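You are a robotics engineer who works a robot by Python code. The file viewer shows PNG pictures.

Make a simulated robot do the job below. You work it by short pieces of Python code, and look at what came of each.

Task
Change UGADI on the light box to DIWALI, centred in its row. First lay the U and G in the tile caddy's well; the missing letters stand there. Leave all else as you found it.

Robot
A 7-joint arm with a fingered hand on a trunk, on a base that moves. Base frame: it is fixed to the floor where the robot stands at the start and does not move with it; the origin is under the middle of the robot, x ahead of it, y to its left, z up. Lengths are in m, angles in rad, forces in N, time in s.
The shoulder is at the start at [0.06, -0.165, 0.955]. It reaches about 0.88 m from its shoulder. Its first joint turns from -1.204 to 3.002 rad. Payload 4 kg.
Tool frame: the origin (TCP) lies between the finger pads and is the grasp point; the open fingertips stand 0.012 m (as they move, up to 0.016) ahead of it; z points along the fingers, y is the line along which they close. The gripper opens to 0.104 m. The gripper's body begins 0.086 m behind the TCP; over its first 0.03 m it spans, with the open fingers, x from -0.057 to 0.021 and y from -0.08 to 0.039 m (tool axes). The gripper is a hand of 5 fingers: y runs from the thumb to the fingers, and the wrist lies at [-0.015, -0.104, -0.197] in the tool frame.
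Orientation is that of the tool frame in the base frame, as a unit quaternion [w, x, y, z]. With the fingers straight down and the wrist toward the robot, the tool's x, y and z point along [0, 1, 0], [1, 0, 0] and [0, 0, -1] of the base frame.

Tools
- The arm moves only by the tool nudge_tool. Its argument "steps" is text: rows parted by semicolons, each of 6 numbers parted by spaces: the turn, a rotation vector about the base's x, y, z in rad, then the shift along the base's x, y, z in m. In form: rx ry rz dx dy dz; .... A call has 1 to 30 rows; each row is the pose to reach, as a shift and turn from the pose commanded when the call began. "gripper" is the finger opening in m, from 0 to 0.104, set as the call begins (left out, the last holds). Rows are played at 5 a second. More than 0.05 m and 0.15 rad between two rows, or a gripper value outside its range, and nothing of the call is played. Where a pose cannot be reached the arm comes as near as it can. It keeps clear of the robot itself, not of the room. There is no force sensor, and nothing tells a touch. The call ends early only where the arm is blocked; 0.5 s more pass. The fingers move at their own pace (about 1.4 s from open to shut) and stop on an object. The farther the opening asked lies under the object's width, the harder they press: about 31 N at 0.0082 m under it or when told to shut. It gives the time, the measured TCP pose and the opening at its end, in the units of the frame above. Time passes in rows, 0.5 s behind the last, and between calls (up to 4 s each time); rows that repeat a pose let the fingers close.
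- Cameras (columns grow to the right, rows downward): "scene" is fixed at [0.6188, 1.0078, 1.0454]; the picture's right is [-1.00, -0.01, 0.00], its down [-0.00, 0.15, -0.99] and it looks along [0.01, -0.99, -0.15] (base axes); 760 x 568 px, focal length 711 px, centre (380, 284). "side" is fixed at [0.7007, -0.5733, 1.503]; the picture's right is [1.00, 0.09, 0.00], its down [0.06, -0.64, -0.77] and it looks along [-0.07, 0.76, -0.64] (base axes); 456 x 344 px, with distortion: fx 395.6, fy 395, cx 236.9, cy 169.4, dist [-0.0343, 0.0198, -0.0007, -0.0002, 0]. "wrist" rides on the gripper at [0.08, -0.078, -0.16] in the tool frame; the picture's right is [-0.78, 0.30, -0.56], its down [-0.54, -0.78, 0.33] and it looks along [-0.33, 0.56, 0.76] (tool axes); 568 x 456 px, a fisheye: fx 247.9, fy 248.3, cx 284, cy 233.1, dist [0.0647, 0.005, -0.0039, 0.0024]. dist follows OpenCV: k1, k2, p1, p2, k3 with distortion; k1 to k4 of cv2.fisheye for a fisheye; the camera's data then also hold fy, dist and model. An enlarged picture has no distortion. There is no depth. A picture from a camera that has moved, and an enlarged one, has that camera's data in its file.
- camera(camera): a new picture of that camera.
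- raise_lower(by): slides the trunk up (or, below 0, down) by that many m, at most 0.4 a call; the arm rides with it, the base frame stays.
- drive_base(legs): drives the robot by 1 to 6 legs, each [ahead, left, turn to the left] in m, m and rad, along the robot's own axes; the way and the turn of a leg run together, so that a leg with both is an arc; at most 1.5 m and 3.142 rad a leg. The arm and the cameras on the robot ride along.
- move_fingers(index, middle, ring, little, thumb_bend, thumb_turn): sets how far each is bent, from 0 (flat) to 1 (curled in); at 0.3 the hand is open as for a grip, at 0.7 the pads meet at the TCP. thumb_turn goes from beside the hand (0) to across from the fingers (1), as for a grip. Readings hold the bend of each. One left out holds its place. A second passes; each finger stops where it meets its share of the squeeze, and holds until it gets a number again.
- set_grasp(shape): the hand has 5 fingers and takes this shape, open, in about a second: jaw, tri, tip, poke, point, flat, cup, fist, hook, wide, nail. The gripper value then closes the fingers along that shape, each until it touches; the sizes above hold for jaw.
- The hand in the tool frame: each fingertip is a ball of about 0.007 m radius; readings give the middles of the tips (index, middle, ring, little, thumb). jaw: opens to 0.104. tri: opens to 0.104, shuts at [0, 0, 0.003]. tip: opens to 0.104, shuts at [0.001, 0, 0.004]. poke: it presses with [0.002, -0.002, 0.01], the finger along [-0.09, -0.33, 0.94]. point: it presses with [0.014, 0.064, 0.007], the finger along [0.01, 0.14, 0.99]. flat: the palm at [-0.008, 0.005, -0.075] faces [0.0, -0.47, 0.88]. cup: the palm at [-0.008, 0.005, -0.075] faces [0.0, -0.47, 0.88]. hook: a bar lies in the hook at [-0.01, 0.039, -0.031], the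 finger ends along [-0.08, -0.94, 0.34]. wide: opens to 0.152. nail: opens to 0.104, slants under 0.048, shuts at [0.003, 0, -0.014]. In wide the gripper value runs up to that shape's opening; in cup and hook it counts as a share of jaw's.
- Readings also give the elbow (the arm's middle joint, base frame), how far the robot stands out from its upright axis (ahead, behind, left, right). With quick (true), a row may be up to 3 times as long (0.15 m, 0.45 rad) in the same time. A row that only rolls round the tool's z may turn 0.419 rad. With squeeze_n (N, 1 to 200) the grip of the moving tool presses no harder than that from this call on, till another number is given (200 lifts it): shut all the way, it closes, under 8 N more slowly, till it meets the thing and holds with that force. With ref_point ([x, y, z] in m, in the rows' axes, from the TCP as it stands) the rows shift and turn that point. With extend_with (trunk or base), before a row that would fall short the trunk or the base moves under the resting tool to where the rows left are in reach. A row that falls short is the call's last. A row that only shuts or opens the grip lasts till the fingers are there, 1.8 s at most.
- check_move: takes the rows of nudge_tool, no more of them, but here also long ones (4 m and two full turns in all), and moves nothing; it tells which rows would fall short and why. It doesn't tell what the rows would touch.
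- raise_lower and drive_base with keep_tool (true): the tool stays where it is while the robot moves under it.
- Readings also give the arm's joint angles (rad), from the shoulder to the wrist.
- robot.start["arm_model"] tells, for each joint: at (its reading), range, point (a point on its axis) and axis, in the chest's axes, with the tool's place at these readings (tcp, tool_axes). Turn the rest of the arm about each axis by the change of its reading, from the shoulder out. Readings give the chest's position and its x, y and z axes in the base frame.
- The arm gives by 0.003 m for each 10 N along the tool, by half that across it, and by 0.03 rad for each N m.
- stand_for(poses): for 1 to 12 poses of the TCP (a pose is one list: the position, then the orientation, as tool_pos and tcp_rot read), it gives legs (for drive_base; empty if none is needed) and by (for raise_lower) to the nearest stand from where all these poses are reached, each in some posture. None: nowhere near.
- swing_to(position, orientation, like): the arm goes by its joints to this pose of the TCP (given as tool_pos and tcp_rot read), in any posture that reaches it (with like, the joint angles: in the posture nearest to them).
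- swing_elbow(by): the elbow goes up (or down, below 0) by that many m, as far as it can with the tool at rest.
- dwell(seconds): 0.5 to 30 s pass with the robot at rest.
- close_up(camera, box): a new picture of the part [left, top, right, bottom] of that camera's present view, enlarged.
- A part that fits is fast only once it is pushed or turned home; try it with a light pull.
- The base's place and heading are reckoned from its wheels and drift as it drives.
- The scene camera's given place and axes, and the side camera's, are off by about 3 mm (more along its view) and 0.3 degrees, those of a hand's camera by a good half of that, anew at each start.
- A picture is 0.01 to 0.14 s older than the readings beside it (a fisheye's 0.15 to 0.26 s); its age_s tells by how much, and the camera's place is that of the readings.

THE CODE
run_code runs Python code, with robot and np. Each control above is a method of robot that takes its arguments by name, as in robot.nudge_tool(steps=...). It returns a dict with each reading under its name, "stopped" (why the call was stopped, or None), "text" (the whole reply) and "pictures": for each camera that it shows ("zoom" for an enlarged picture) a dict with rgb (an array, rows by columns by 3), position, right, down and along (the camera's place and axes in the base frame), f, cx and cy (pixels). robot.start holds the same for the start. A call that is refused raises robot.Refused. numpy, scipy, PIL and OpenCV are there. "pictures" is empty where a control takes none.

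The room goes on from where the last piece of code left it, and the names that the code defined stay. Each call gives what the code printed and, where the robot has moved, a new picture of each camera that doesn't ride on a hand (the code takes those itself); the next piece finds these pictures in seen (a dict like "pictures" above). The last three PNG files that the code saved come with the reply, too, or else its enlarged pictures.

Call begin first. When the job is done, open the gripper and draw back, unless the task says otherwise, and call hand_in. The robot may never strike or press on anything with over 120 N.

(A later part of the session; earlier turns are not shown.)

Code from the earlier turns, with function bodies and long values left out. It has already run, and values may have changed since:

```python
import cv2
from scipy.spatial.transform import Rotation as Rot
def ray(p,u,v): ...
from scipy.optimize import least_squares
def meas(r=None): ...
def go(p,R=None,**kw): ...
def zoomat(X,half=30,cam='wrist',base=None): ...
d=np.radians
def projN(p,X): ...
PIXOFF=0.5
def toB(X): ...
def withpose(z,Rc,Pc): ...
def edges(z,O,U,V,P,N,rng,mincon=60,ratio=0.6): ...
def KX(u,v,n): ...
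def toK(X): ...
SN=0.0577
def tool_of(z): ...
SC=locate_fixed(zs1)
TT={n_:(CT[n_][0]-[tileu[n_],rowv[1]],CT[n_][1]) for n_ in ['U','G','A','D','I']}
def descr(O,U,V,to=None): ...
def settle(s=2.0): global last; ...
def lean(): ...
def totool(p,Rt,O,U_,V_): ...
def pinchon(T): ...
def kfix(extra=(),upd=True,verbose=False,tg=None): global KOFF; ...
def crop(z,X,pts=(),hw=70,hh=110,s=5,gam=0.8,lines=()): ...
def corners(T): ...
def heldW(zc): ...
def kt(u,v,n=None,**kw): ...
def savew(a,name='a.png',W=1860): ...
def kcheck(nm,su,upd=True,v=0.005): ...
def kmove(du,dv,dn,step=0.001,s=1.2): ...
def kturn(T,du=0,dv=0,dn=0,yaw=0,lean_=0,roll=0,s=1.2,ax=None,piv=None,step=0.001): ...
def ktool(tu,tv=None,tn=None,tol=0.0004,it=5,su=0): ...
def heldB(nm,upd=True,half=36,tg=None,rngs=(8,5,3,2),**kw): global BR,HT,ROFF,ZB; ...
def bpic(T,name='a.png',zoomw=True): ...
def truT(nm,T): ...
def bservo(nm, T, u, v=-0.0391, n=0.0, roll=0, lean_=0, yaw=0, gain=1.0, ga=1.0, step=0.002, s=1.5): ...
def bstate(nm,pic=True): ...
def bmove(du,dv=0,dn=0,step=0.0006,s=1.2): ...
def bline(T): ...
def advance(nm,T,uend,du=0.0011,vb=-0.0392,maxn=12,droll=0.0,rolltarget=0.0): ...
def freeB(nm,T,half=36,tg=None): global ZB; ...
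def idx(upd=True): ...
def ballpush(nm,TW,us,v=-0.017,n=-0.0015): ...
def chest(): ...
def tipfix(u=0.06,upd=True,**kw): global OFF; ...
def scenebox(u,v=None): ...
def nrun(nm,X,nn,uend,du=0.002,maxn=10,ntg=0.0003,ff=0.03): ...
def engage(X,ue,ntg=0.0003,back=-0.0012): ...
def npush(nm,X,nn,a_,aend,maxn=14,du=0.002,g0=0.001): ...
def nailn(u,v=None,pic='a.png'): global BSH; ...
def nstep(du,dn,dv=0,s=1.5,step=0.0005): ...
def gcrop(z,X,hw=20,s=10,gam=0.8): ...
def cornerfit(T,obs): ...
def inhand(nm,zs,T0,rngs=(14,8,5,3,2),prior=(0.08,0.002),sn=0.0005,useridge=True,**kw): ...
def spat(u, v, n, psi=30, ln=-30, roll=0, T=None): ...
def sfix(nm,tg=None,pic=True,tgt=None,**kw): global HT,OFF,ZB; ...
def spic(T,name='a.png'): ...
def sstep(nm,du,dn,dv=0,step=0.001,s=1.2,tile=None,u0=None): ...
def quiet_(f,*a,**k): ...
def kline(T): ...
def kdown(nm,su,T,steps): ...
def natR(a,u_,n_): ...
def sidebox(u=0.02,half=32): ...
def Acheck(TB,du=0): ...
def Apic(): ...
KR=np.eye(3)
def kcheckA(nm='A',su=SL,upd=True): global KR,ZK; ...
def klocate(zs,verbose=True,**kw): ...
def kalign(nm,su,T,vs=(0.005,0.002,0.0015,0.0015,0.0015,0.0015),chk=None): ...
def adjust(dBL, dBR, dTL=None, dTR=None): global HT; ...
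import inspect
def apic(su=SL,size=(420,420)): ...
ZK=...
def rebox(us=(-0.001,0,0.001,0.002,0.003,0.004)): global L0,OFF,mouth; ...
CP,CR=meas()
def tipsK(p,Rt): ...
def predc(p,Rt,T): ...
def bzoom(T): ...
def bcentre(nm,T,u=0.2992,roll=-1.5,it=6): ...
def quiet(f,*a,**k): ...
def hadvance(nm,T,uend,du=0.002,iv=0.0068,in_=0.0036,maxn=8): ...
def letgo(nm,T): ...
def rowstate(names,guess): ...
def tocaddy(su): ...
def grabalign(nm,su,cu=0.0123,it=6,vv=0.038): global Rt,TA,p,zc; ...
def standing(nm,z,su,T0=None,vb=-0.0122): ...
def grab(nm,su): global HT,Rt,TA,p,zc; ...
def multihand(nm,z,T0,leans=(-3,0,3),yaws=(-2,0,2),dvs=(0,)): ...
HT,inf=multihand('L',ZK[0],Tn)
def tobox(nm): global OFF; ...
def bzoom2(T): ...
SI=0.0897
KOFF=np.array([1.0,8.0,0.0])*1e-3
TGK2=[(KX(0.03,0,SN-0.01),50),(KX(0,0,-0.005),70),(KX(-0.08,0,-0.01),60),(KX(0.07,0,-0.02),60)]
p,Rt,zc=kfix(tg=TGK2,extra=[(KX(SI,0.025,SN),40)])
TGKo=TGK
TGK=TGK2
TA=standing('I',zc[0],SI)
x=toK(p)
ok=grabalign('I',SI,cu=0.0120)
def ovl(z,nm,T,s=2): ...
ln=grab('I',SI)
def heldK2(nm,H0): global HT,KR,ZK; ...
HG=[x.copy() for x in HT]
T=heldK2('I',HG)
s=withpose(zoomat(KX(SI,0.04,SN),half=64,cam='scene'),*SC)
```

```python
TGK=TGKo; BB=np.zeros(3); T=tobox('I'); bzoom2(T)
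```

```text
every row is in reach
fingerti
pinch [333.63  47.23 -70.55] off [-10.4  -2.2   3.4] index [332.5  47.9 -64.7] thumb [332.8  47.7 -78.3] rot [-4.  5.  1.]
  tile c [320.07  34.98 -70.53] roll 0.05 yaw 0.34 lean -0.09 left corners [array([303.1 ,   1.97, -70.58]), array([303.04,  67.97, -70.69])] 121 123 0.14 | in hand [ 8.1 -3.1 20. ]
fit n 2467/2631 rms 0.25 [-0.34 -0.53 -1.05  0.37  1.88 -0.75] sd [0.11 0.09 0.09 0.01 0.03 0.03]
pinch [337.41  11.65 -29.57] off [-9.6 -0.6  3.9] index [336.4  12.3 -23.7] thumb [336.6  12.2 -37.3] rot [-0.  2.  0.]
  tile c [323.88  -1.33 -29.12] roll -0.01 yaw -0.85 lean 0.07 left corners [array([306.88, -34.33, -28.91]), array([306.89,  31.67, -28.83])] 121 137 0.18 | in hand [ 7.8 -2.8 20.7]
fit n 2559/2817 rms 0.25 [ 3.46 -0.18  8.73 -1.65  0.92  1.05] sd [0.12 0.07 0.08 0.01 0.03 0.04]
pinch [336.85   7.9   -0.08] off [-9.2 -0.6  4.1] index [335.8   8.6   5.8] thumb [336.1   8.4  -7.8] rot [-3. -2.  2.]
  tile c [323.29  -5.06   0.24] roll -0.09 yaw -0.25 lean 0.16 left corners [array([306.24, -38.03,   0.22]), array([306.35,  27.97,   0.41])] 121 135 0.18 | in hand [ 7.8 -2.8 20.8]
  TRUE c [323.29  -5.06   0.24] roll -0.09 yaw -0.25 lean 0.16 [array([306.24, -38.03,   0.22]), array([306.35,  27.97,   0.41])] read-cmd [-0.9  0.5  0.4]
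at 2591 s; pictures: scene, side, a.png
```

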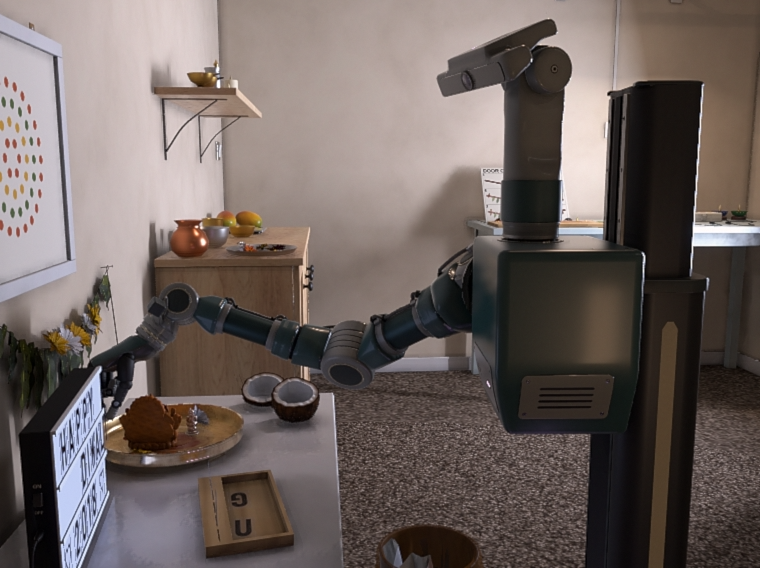

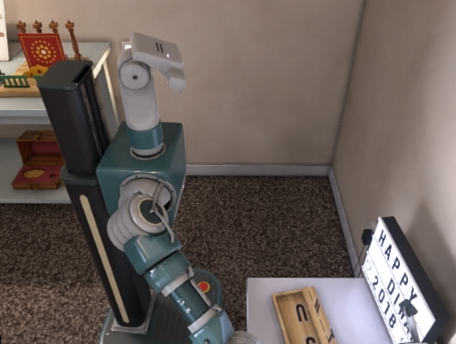

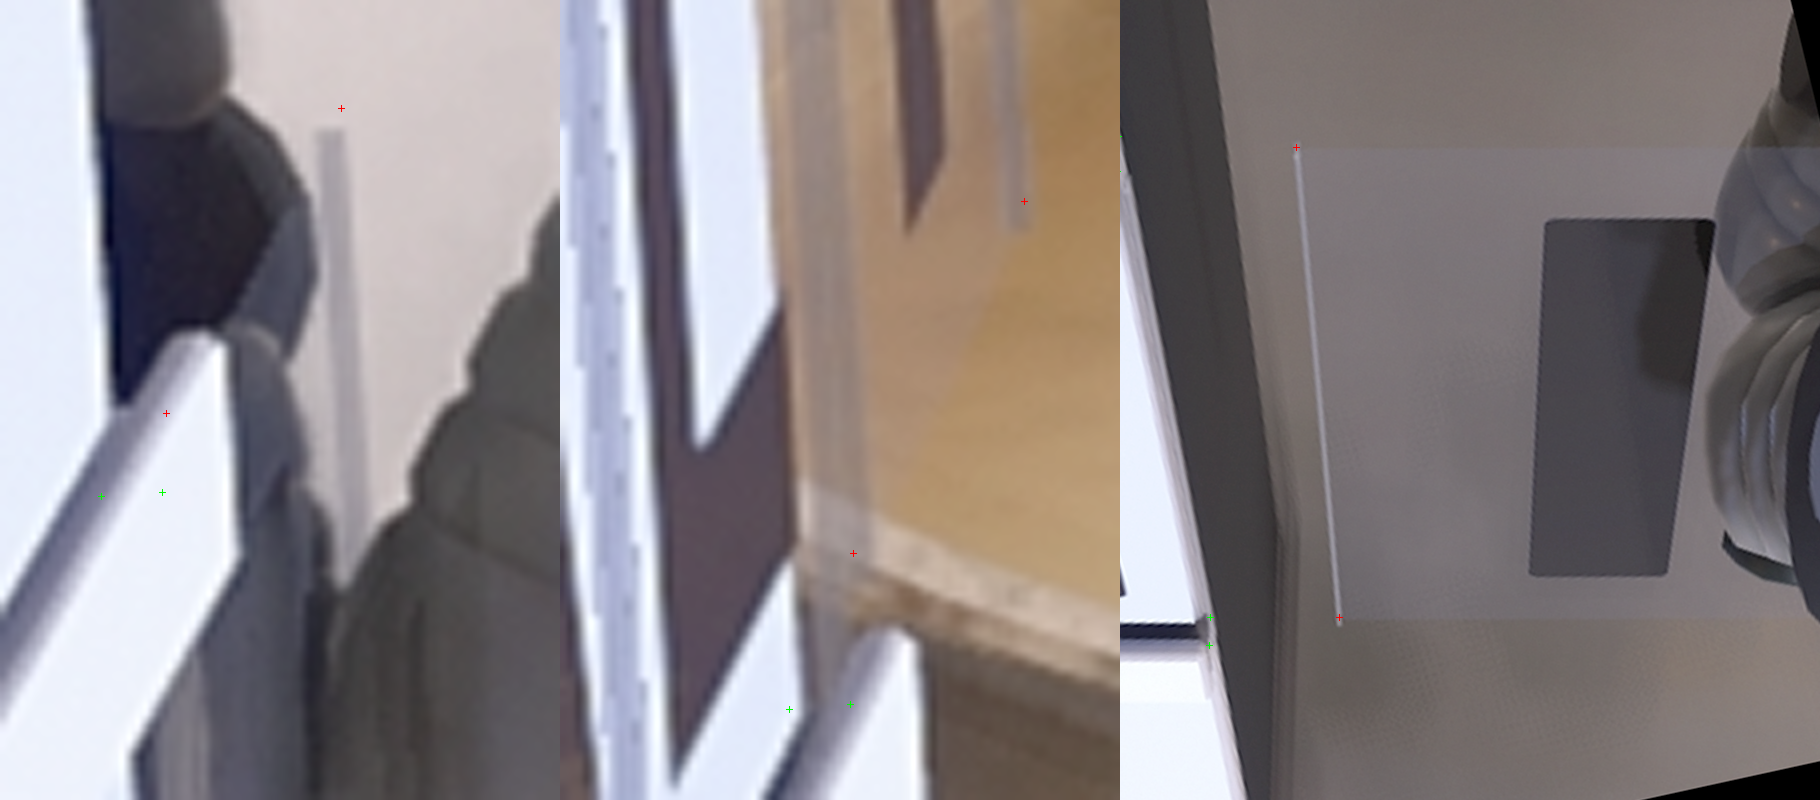

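```python
BB=np.array([0,-0.0009,0.00015]); T=bstate('I',pic=False); print(bline(T))
bservo('I',T,0.3025,roll=-1.5,n=-0.0,gain=0.8); T=bstate('I',pic=False); print(bline(T)); bzoom2(T)
```

```text
fit n 2564/2821 rms 0.25 [ 3.44 -0.17  8.73 -1.39  0.66  1.07] sd [0.12 0.07 0.08 0.01 0.03 0.03]
pinch [336.86   7.91  -0.08] off [-9.2 -0.6  4.1] index [335.8   8.6   5.8] thumb [336.1   8.4  -7.8] rot [-3. -2.  2.]
  tile c [323.33  -5.72   0.54] roll -0.09 yaw -1.15 lean 0.25 left corners [array([306.28, -38.69,   0.73]), array([306.39,  27.31,   1.02])] 138 139 0.28 | in hand [ 7.5 -2.5 21.4]
  TRUE c [323.33  -6.62   0.69] roll -0.09 yaw -1.15 lean 0.25 [array([306.28, -39.59,   0.88]), array([306.39,  26.41,   1.17])] read-cmd [-0.9  0.5  0.4]
low [306.28 -39.59   0.88] top [306.39  26.41   1.17] roll -0.09 yaw -1.15 | hand [ 7.5 -2.5 21.4] off [-9.2 -0.6  4.1]
fit n 2600/2864 rms 0.26 [ 0.44  2.14 -1.28  0.44  1.    1.16] sd [0.13 0.07 0.08 0.01 0.03 0.04]
pinch [334.07   7.01  -1.38] off [-9.4 -1.1  3.1] index [332.8   7.7   4.5] thumb [333.5   7.5  -9.1] rot [-4.  7. -1.]
  tile c [320.23  -6.65  -0.97] roll -1.36 yaw -0.17 lean 0.17 left corners [array([302.45, -39.24,  -1.01]), array([304.02,  26.74,  -0.82])] 140 144 0.25 | in hand [ 7.4 -2.4 21.7]
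  TRUE c [320.23  -7.55  -0.82] roll -1.36 yaw -0.17 lean 0.17 [array([302.45, -40.14,  -0.86]), array([304.02,  25.84,  -0.67])] read-cmd [-1.8 -0.2 -0.8]
low [302.45 -40.14  -0.86] top [304.02  25.84  -0.67] roll -1.36 yaw -0.17 | hand [ 7.4 -2.4 21.7] off [-9.4 -1.1  3.1]
at 2594 s; pictures: scene, side, a.png
```

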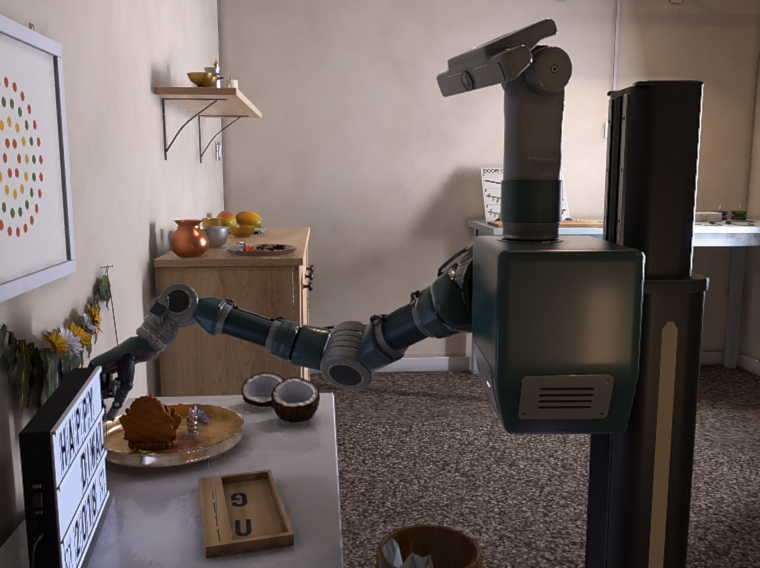

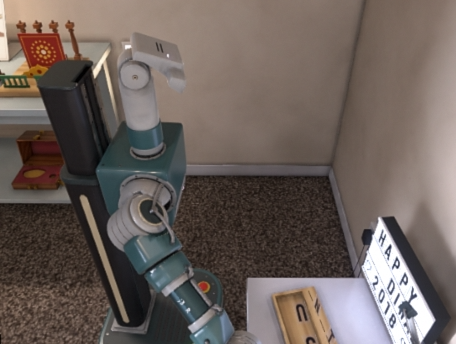

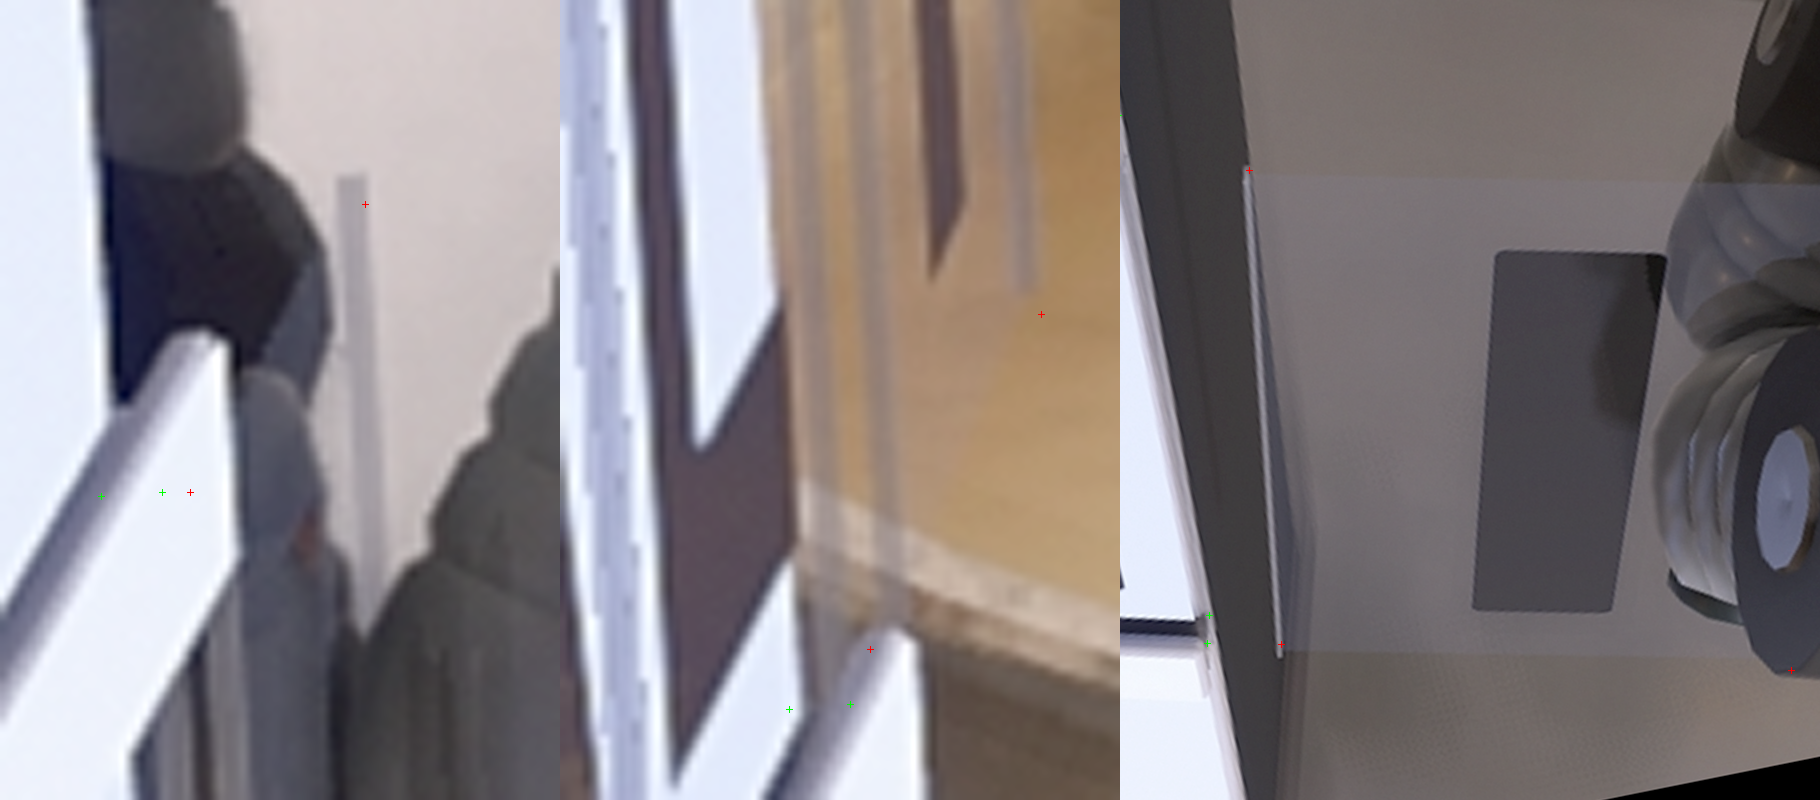

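```python
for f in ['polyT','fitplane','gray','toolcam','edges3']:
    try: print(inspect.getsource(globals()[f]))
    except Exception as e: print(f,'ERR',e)
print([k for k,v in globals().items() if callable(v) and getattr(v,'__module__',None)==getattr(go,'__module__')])
P,N=TT['I']; print(len(P),P.min(0),P.max(0),[( (np.abs(N-np.array(n_)).sum(1)<0.3).sum()) for n_ in ((1,0),(-1,0),(0,1),(0,-1))]); print(PIXOFF)
sS,sh,info=scenebox(0.2975); zW=ZB[-1]; cs=corners(T)
g=cv2.resize((255*(np.asarray(zW['rgb'])/255.)**0.7).astype(np.uint8),None,fx=3,fy=3,interpolation=cv2.INTER_CUBIC); print(projN(zW,np.array(cs)).round(1),projN(sS,np.array(cs)).round(1)); savew(g)
```

```text
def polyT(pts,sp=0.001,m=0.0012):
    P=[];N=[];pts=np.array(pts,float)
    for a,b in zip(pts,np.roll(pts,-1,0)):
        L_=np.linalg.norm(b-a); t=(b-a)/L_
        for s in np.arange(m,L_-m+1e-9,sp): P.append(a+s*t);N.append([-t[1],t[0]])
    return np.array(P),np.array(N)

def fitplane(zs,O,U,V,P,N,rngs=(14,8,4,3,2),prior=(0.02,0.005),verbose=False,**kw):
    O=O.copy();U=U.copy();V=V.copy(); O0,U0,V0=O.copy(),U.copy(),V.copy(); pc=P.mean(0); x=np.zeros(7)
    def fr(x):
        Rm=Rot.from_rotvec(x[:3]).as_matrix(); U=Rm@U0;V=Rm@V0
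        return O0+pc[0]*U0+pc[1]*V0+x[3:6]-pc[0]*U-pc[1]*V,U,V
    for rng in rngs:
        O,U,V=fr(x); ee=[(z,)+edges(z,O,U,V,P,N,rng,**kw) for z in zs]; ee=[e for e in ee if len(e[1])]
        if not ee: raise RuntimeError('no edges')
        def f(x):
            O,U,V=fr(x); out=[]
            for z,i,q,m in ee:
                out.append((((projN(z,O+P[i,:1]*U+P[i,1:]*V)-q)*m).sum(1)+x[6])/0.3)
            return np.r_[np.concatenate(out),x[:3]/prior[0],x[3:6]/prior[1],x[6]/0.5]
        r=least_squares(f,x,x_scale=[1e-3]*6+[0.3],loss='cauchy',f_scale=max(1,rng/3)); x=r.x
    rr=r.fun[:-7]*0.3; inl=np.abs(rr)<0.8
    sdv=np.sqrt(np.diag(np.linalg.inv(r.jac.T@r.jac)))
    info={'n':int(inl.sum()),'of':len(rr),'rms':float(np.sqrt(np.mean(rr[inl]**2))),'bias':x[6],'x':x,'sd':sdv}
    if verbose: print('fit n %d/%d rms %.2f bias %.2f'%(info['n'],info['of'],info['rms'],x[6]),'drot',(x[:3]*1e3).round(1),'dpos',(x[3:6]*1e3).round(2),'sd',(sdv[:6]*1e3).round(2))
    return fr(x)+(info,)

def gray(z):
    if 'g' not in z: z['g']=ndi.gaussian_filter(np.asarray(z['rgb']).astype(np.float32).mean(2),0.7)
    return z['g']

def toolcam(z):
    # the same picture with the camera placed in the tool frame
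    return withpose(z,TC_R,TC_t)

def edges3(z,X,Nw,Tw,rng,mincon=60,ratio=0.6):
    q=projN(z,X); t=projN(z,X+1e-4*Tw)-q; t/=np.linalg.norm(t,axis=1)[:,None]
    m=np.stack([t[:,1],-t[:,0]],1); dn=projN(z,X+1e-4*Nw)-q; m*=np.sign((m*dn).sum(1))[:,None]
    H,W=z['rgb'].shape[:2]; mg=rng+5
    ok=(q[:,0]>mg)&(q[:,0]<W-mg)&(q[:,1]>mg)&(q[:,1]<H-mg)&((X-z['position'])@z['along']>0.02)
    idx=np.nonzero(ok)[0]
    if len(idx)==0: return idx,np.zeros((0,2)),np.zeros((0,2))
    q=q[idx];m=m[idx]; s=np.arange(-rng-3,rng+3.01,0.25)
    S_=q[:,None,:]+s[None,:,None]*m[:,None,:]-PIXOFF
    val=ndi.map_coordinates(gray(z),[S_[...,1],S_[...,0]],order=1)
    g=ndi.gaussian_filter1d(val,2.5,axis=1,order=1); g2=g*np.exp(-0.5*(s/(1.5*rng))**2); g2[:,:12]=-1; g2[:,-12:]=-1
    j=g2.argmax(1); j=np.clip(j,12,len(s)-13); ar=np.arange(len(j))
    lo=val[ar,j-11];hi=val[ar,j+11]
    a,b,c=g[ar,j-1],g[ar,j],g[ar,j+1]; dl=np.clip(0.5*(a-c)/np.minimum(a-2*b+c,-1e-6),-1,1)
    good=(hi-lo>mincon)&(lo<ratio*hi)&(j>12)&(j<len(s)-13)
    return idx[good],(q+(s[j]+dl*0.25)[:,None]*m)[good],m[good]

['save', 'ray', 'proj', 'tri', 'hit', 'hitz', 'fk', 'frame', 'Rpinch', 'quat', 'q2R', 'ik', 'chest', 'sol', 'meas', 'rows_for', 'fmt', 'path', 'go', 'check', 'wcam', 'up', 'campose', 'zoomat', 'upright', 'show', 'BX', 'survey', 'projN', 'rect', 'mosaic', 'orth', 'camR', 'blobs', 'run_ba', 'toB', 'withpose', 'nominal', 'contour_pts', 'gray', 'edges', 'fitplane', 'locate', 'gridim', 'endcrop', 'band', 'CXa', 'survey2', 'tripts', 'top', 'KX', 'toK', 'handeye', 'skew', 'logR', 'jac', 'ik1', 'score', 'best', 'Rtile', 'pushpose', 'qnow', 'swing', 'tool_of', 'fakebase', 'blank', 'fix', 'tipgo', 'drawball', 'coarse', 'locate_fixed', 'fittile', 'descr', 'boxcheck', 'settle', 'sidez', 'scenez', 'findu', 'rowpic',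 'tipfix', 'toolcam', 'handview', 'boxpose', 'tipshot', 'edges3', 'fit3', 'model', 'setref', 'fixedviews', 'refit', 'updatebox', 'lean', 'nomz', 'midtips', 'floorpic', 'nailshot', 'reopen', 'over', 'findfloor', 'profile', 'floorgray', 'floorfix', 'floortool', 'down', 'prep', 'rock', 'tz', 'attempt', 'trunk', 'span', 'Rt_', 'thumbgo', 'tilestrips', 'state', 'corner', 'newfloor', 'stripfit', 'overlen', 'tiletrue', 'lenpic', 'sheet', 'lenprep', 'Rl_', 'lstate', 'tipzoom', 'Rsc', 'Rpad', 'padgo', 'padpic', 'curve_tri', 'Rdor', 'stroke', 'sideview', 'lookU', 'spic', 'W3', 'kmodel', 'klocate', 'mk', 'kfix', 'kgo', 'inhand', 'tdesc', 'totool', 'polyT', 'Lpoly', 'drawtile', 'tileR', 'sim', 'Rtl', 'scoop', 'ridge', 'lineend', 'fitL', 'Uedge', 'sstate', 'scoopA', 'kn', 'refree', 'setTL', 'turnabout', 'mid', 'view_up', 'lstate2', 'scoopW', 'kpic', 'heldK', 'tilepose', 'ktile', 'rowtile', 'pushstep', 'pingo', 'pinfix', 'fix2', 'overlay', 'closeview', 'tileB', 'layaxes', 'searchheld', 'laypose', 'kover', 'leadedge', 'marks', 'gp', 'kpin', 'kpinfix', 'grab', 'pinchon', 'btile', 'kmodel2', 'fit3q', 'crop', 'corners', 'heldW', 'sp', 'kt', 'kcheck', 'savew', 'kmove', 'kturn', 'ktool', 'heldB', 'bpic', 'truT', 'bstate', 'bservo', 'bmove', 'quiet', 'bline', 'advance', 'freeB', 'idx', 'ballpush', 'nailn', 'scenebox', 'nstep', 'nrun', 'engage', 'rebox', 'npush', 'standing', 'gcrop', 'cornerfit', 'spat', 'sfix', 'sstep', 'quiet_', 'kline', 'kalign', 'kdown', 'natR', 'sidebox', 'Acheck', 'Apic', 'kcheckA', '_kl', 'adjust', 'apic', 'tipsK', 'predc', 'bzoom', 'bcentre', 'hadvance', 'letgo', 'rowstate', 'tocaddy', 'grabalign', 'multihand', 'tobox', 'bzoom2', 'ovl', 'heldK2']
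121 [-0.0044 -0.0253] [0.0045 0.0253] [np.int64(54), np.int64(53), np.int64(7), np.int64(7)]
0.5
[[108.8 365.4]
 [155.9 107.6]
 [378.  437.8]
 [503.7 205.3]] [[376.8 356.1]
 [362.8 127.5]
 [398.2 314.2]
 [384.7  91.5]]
at 2594 s; pictures: a.png
```

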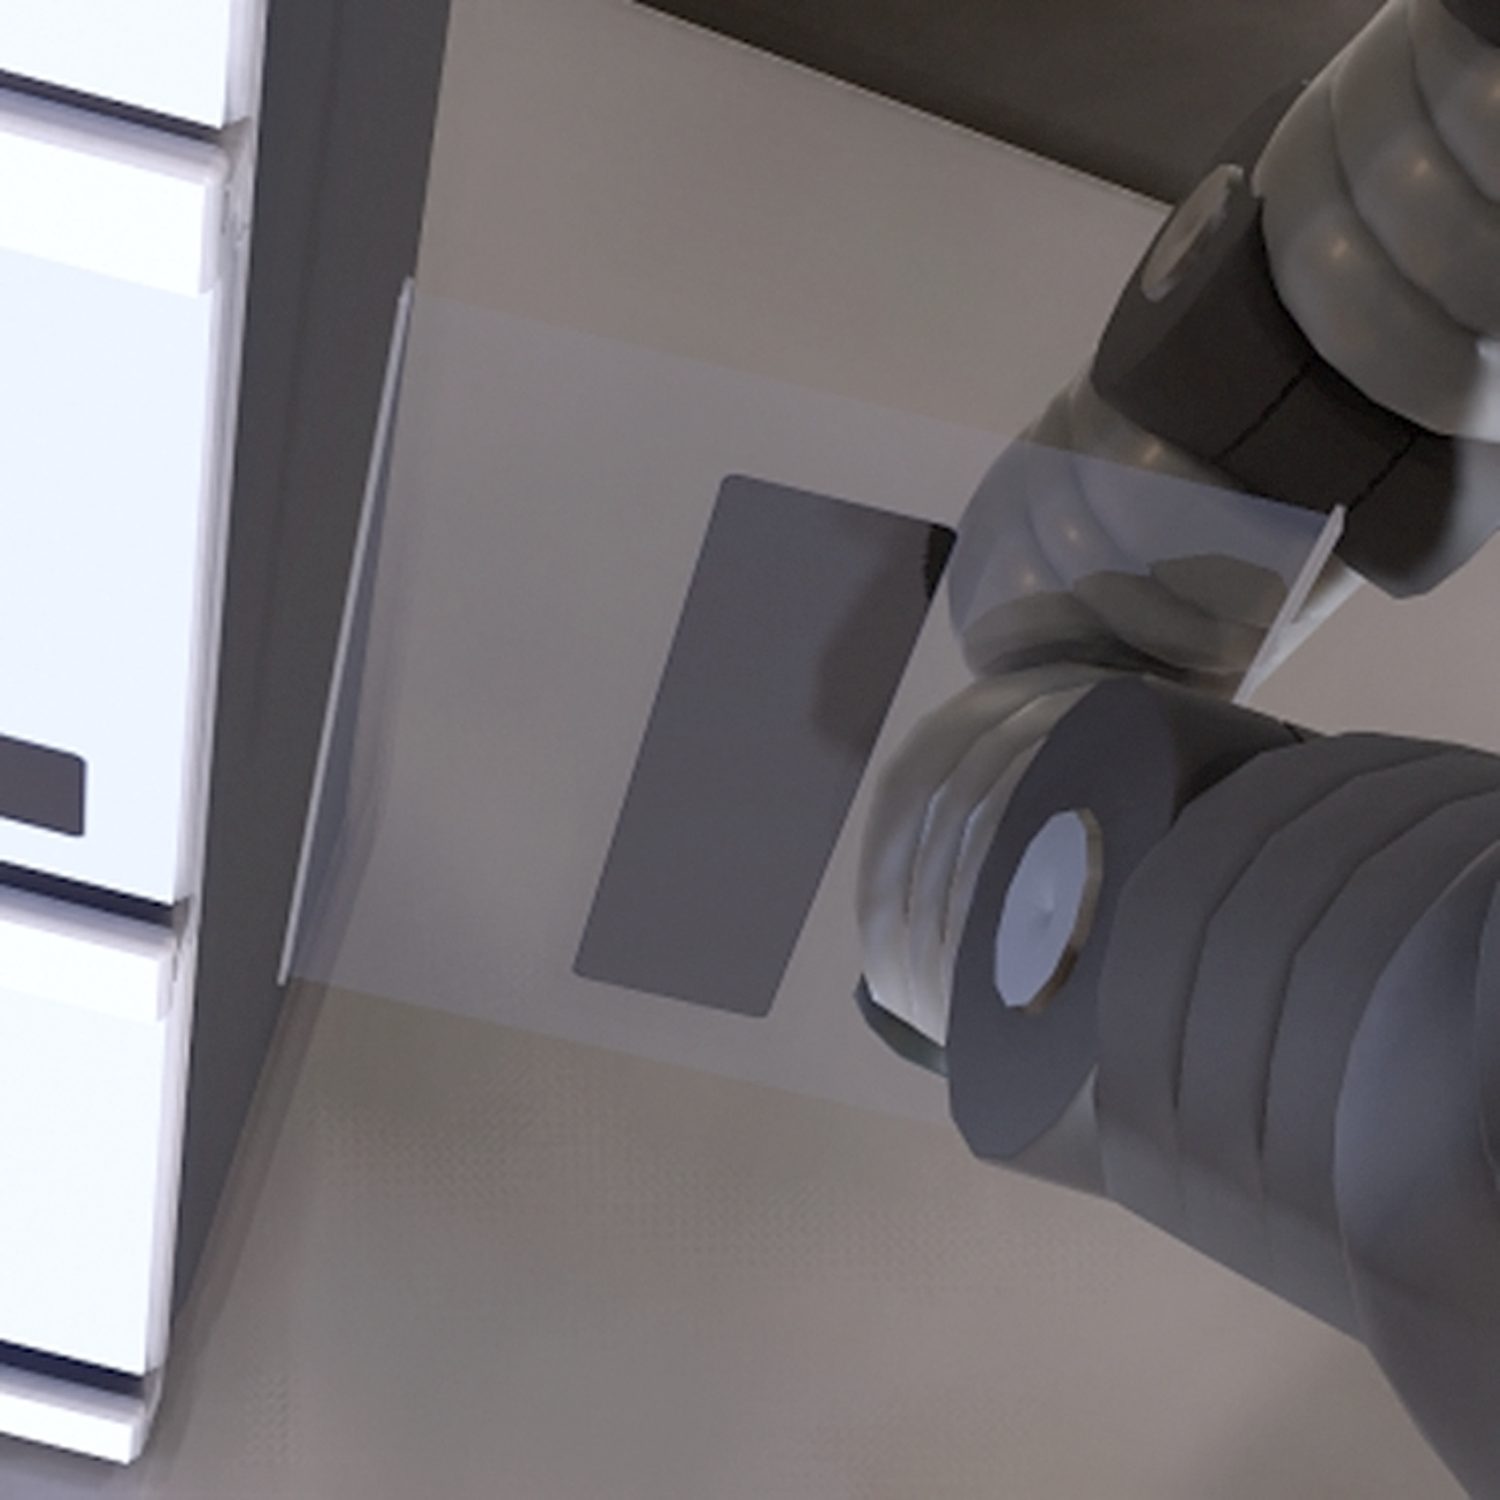

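```python
k_=568/1500
obs=[(zW,0,(283*k_,977*k_)),(zW,1,(406*k_,290*k_)),(zW,3,(1339*k_,517*k_)),(sS,3,(383.1,88.0)),(sS,2,(396.1,311.6)),(sS,0,(379.9,353.5))]
Tc=cornerfit(T,obs); print(descr(*Tc),bline(Tc))
def backproj(z,q,T):
    O,U_,V_=T; Nn_=np.cross(U_,V_); out=[]
    for a,b in q:
        o,dd=ray(z,a,b); X=o+dd*((O-o)@Nn_)/(dd@Nn_); out.append([(X-O)@U_,(X-O)@V_])
    return np.array(out)
def refine_poly(z,T,pts,sp=0.0004,m=0.0009,it=2):
    # pts: polygon (clockwise, so that normals point outward); fit each side as a line in the tile plane
    P=[];N=[]; pts=np.array(pts,float)
    for a,b in zip(pts,np.roll(pts,-1,0)):
        L_=np.linalg.norm(b-a); t=(b-a)/L_; n_=np.array([-t[1],t[0]]); s=np.arange(m,L_-m+1e-9,sp if L_<0.015 else 0.001); Pp=a+s[:,None]*t; Np=np.tile(n_,(len(s),1))
        for rng in (8,3):
            i,q,mm=edges(z,*T,Pp,Np,rng,mincon=12,ratio=0.85)
            if len(i)<4: break
            B_=backproj(z,q,T); ss=(B_-a)@t; e=(B_-a)@n_
            r=least_squares(lambda c:(c[0]+c[1]*(ss-L_/2)-e)*1e3,[0,0],loss='cauchy',f_scale=0.05,x_scale=[1e-4,1e-2]); c=r.x
            Pp=a+s[:,None]*t+(c[0]+c[1]*(s-L_/2))[:,None]*n_
        print('  side',(a*1e3).round(1),(b*1e3).round(1),len(i),len(s),'off %.2f slope %.2f deg'%(c[0]*1e3,np.degrees(c[1])))
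        P.append(Pp);N.append(Np)
    return np.vstack(P),np.vstack(N)
TT['I2']=refine_poly(zW,Tc,[(-0.0044,-0.0253),(-0.0044,0.0253),(0.0044,0.0253),(0.0044,-0.0253)])
HT=totool(*tool_of(zW),*Tc); HC=[x.copy() for x in HT]; pinchon(HT)
```

```text
res [ 0.  -0.3  0.4  0.2 -0.5  0.1 -0.7  0.6  0.3 -0.3  0.2 -0.7]
c [320.24  -6.64  -1.  ] roll -1.33 yaw 2.08 lean 0.27 low [302.5  -39.24  -1.77] top [304.02  26.74  -1.46] roll -1.33 yaw 2.08 | hand [ 7.4 -2.4 21.7] off [-9.4 -1.1  3.1]
  side [ -4.4 -25.3] [-4.4 25.3] 49 49 off 0.08 slope 0.00 deg
  side [-4.4 25.3] [ 4.4 25.3] 18 18 off 0.07 slope -0.52 deg
  side [ 4.4 25.3] [  4.4 -25.3] 49 49 off 0.10 slope 0.07 deg
  side [  4.4 -25.3] [ -4.4 -25.3] 18 18 off -0.14 slope -0.27 deg
  contacts on tile [array([12.4, 14.7,  4.9]), array([12.6, 14.4, -8.6])]
at 2594 s; pictures: none, as the robot has not moved
```

```python
BB=np.zeros(3)
for y in (-2,0,2):
    Rm=Rot.from_rotvec(d(y)*HC[2]).as_matrix(); pv=HC[0]+0.0125*HC[1]; HT=(pv+Rm@(HC[0]-pv),Rm@HC[1],HC[2])
    T=quiet(bstate,'I2',pic=False); print(y,bline(T))
HT=tuple(HC); T=quiet(bstate,'I2',pic=False); print(bline(T))
bservo('I2',T,0.302,roll=-1.5,gain=0.7,ga=0.9); T=bstate('I2',pic=False); print(bline(T)); Tf=(tool_of(ZB[0])[0]+tool_of(ZB[0])[1]@HC[0],tool_of(ZB[0])[1]@HC[1],tool_of(ZB[0])[1]@HC[2]); print('fixed',bline(Tf)); bzoom2(T)
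```

```text
-2 low [302.45 -40.32  -1.26] top [303.97  25.66  -0.82] roll -1.33 yaw 1.82 | hand [ 7.  -2.  22.7] off [-9.4 -1.2  3.1]
0 low [302.44 -40.34  -1.27] top [303.95  25.64  -0.82] roll -1.32 yaw 1.87 | hand [ 7.  -2.  22.7] off [-9.5 -1.2  3.1]
2 low [302.51 -40.08  -1.44] top [304.01  25.9   -0.98] roll -1.31 yaw 1.88 | hand [ 7.  -2.1 22.4] off [-9.5 -1.2  3.1]
low [302.45 -40.33  -1.27] top [303.97  25.65  -0.83] roll -1.33 yaw 1.87 | hand [ 7.  -2.  22.7] off [-9.5 -1.2  3.1]
fit n 2590/2853 rms 0.26 [-0.85  0.44 -1.09 -0.72  1.02  0.35] sd [0.13 0.07 0.08 0.01 0.03 0.04]
pinch [333.99   7.01  -0.73] off [-9.1 -1.9  4. ] index [332.9   7.7   5.2] thumb [333.2   7.5  -8.4] rot [-7.  3.  0.]
  tile c [320.16  -7.7    0.65] roll -1.50 yaw -0.05 lean 0.15 left corners [array([302.31, -40.24,   0.58]), array([304.03,  25.73,   0.75])] 156 157 0.12 | in hand [ 7.  -2.  22.7]
  TRUE c [320.16  -7.7    0.65] roll -1.50 yaw -0.05 lean 0.15 [array([302.31, -40.24,   0.58]), array([304.03,  25.73,   0.75])] read-cmd [-0.1 -0.3 -0.2]
low [302.31 -40.24   0.58] top [304.03  25.73   0.75] roll -1.50 yaw -0.05 | hand [ 7.  -2.  22.7] off [-9.1 -1.9  4. ]
fixed low [302.28 -39.15   0.06] top [304.01  26.83   0.12] roll -1.50 yaw 0.20 | hand [ 7.  -2.  22.7] off [-9.1 -1.9  4. ]
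at 2596 s; pictures: scene, side, a.png
```

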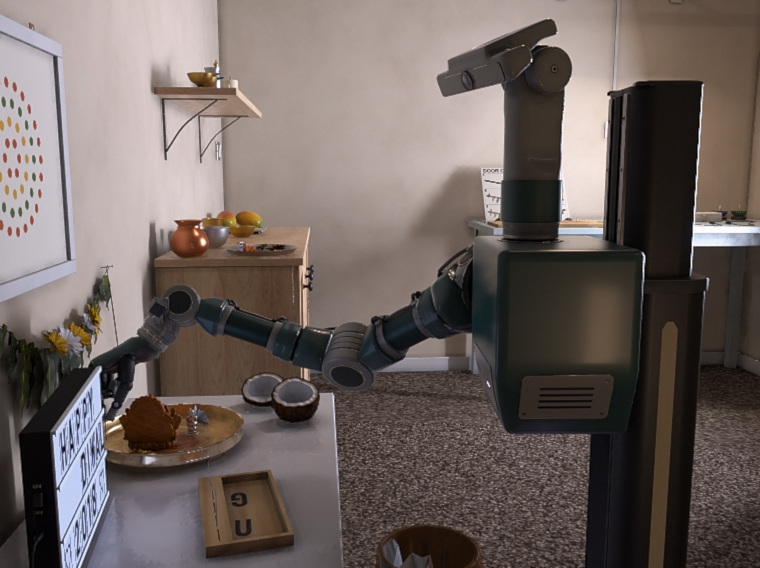

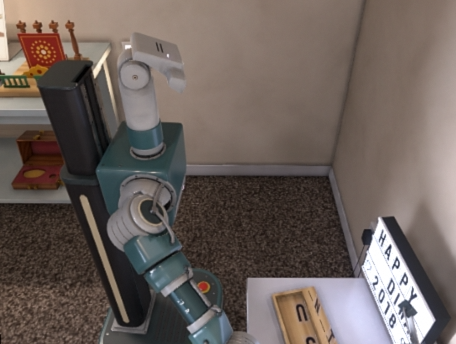

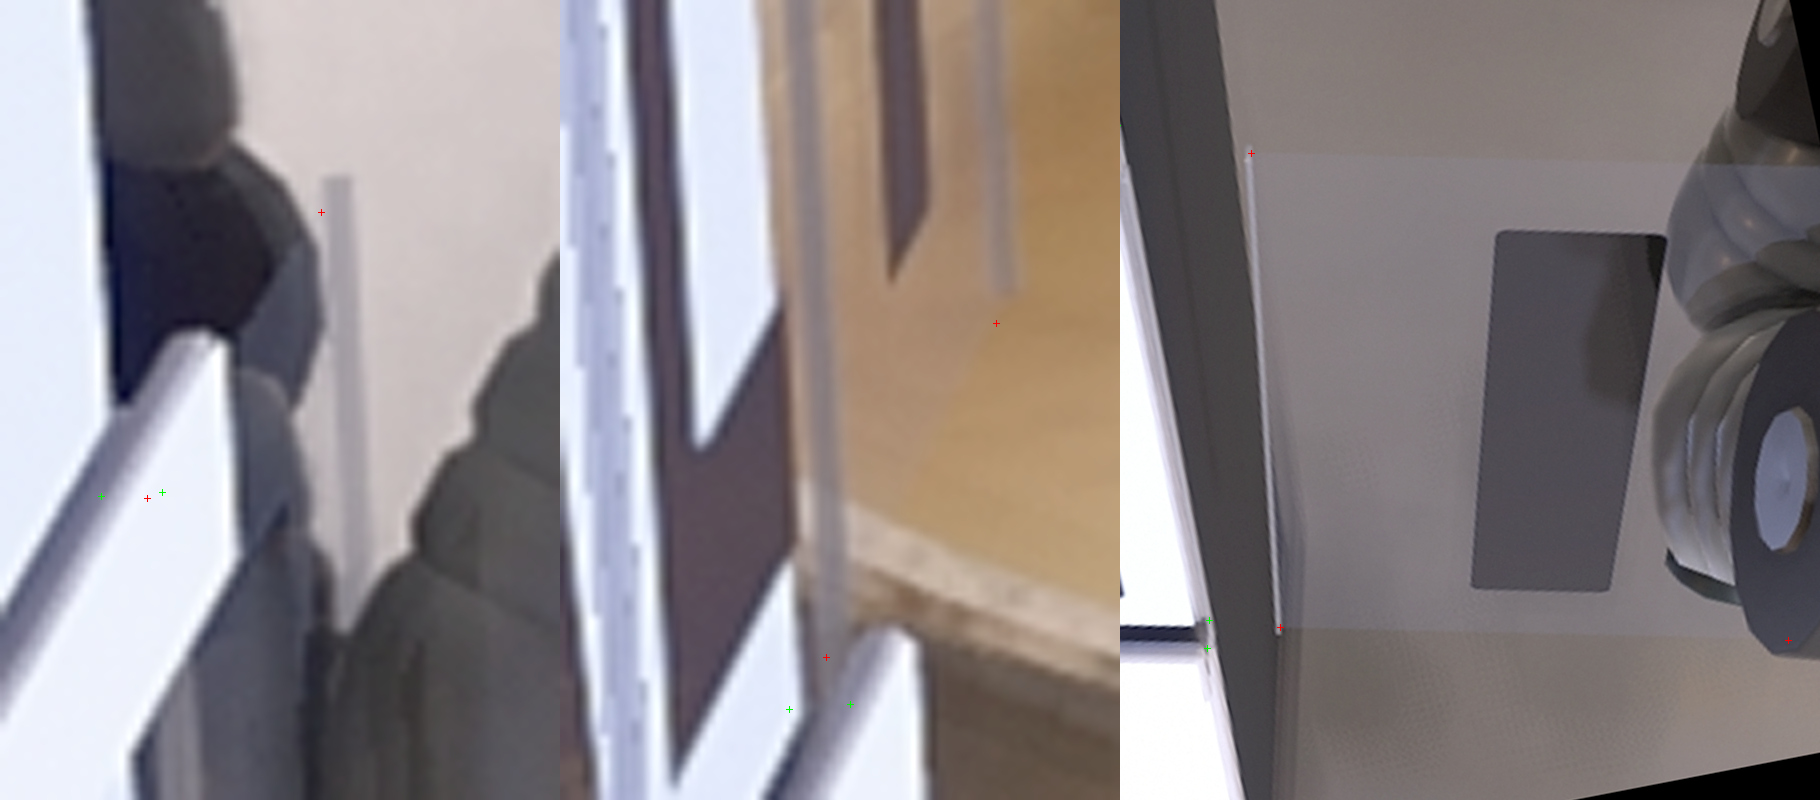

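```python
BB=np.array([0,0.00108,-0.0005]); T=quiet(bstate,'I2',pic=False); print(bline(T))
T,ok=bcentre('I2',T,u=0.2997); print(ok); bzoom(T)
```

```text
low [302.36 -39.11   0.07] top [304.1   26.87   0.22] roll -1.51 yaw -0.04 | hand [ 7.  -2.  22.7] off [-9.1 -1.9  4. ]
low [299.88 -38.75   0.47] top [301.56  27.23   0.11] roll -1.45 yaw 0.01 | hand [ 7.  -2.  22.7] off [-8.9 -1.5  4.2]
low [300.39 -38.69  -0.77] top [302.07  27.28  -1.14] roll -1.45 yaw 0.01 | hand [ 7.  -2.  22.7] off [-8.2 -1.3  3.1]
low [299.15 -38.56  -0.32] top [301.    27.41  -0.07] roll -1.61 yaw -0.01 | hand [ 7.  -2.  22.7] off [-8.7 -0.9  3.4]
low [299.15 -38.57  -0.32] top [301.01  27.41  -0.07] roll -1.61 yaw -0.01 | hand [ 7.  -2.  22.7] off [-9.2 -0.7  3.3]
low [299.15 -38.57  -0.32] top [301.    27.4   -0.07] roll -1.61 yaw -0.00 | hand [ 7.  -2.  22.7] off [-9.7 -0.4  3.2]
low [299.03 -39.88   0.1 ] top [300.85  26.09  -0.17] roll -1.58 yaw 0.04 | hand [ 7.  -2.  22.7] off [-10.3  -1.4   3.1]
False
scene shift [ 1.69 -0.49 -0.11] 989 989
at 2608 s; pictures: scene, side, a.png
```

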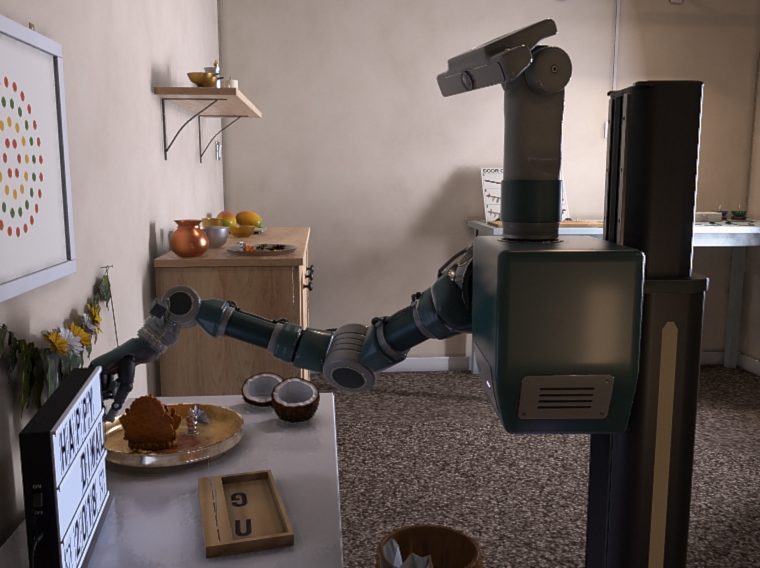

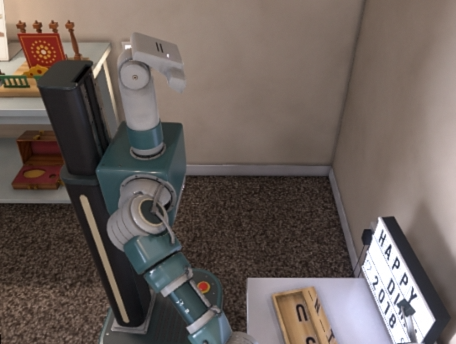

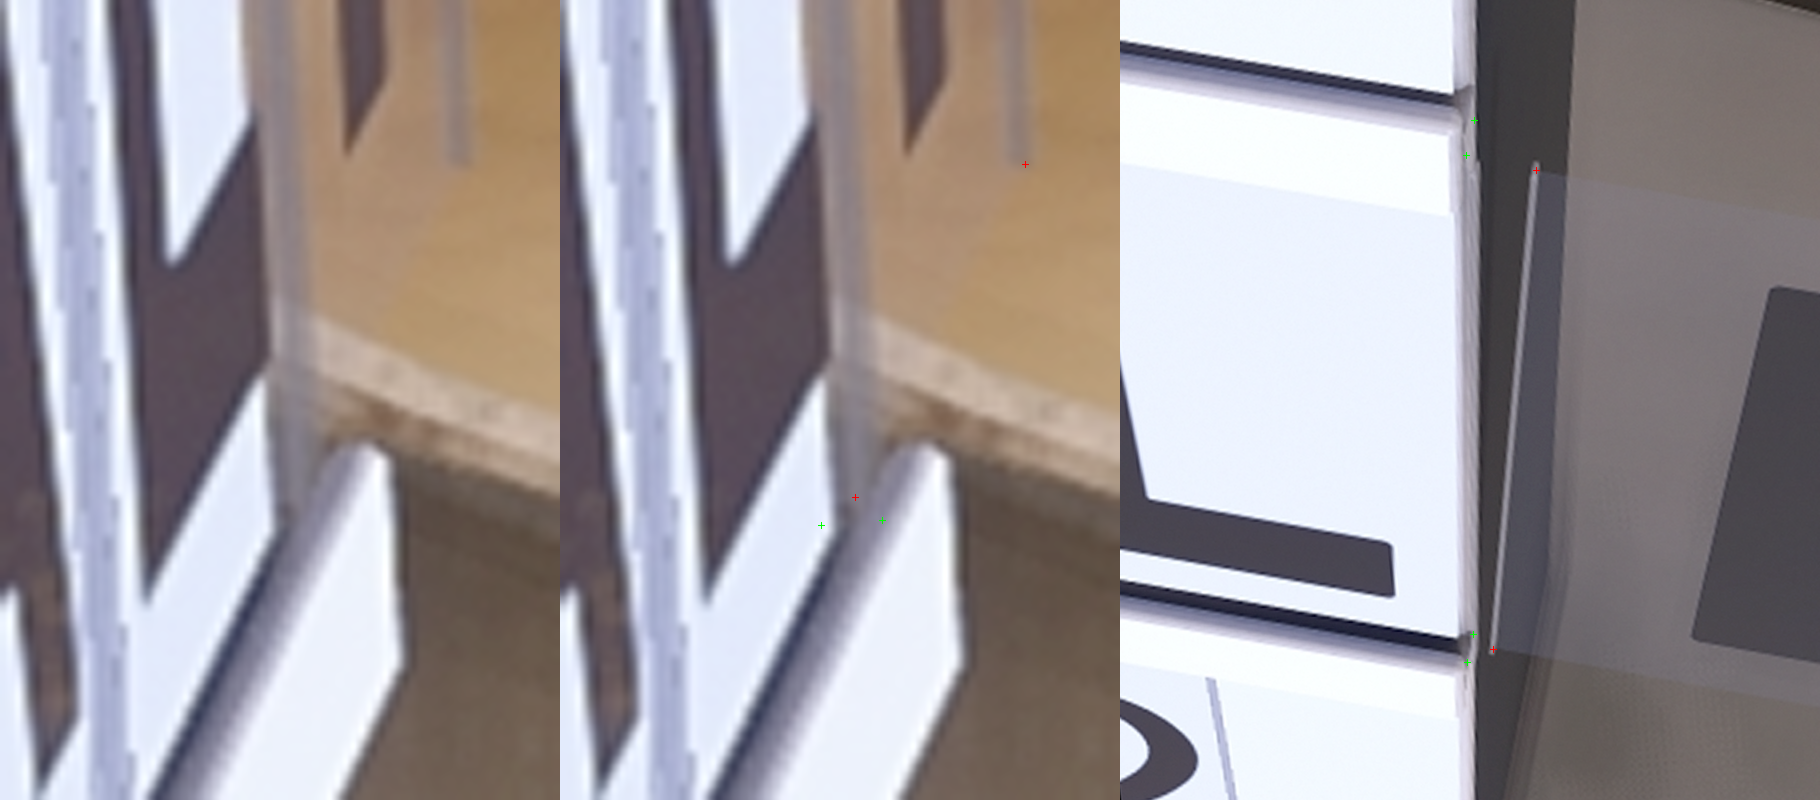

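```python
for k in range(5):
    c=[toB(x) for x in corners(T)[:2]]
    if abs(c[0][1]+0.0391)<0.0005 and abs(c[0][2])<0.0003 and abs(c[1][2])<0.0004: ok=True; break
    ok=False; bmove(0.4*(0.2995-c[0][0]),0.5*(-0.0391-c[0][1]),-0.25*(c[0][2]+c[1][2]),s=1.5); T=quiet(bstate,'I2',pic=False); print(bline(T))
print(ok)
if ok: T=advance('I2',T,0.2935); print('lean',lean())
```

```text
low [300.53 -39.87   1.04] top [302.34  26.1    0.77] roll -1.58 yaw 0.01 | hand [ 7.  -2.  22.7] off [-9.  -1.8  4. ]
low [300.53 -39.88   1.03] top [302.34  26.1    0.77] roll -1.57 yaw 0.01 | hand [ 7.  -2.  22.7] off [-8.6 -2.1  4.5]
low [299.7  -38.56  -0.2 ] top [301.51  27.42  -0.48] roll -1.58 yaw 0.03 | hand [ 7.  -2.  22.7] off [-9.  -1.2  3.7]
low [299.57 -38.62  -0.14] top [301.37  27.36  -0.4 ] roll -1.56 yaw 0.02 | hand [ 7.  -2.  22.7] off [-9.1 -1.   3.6]
low [299.12 -39.47  -0.32] top [300.93  26.5   -0.58] roll -1.57 yaw 0.03 | hand [ 7.  -2.  22.7] off [-9.5 -1.6  3.3]
False
at 2618 s; pictures: scene, side, 4834_zoom.png, 4835_zoom.png, 4836_zoom.png
```

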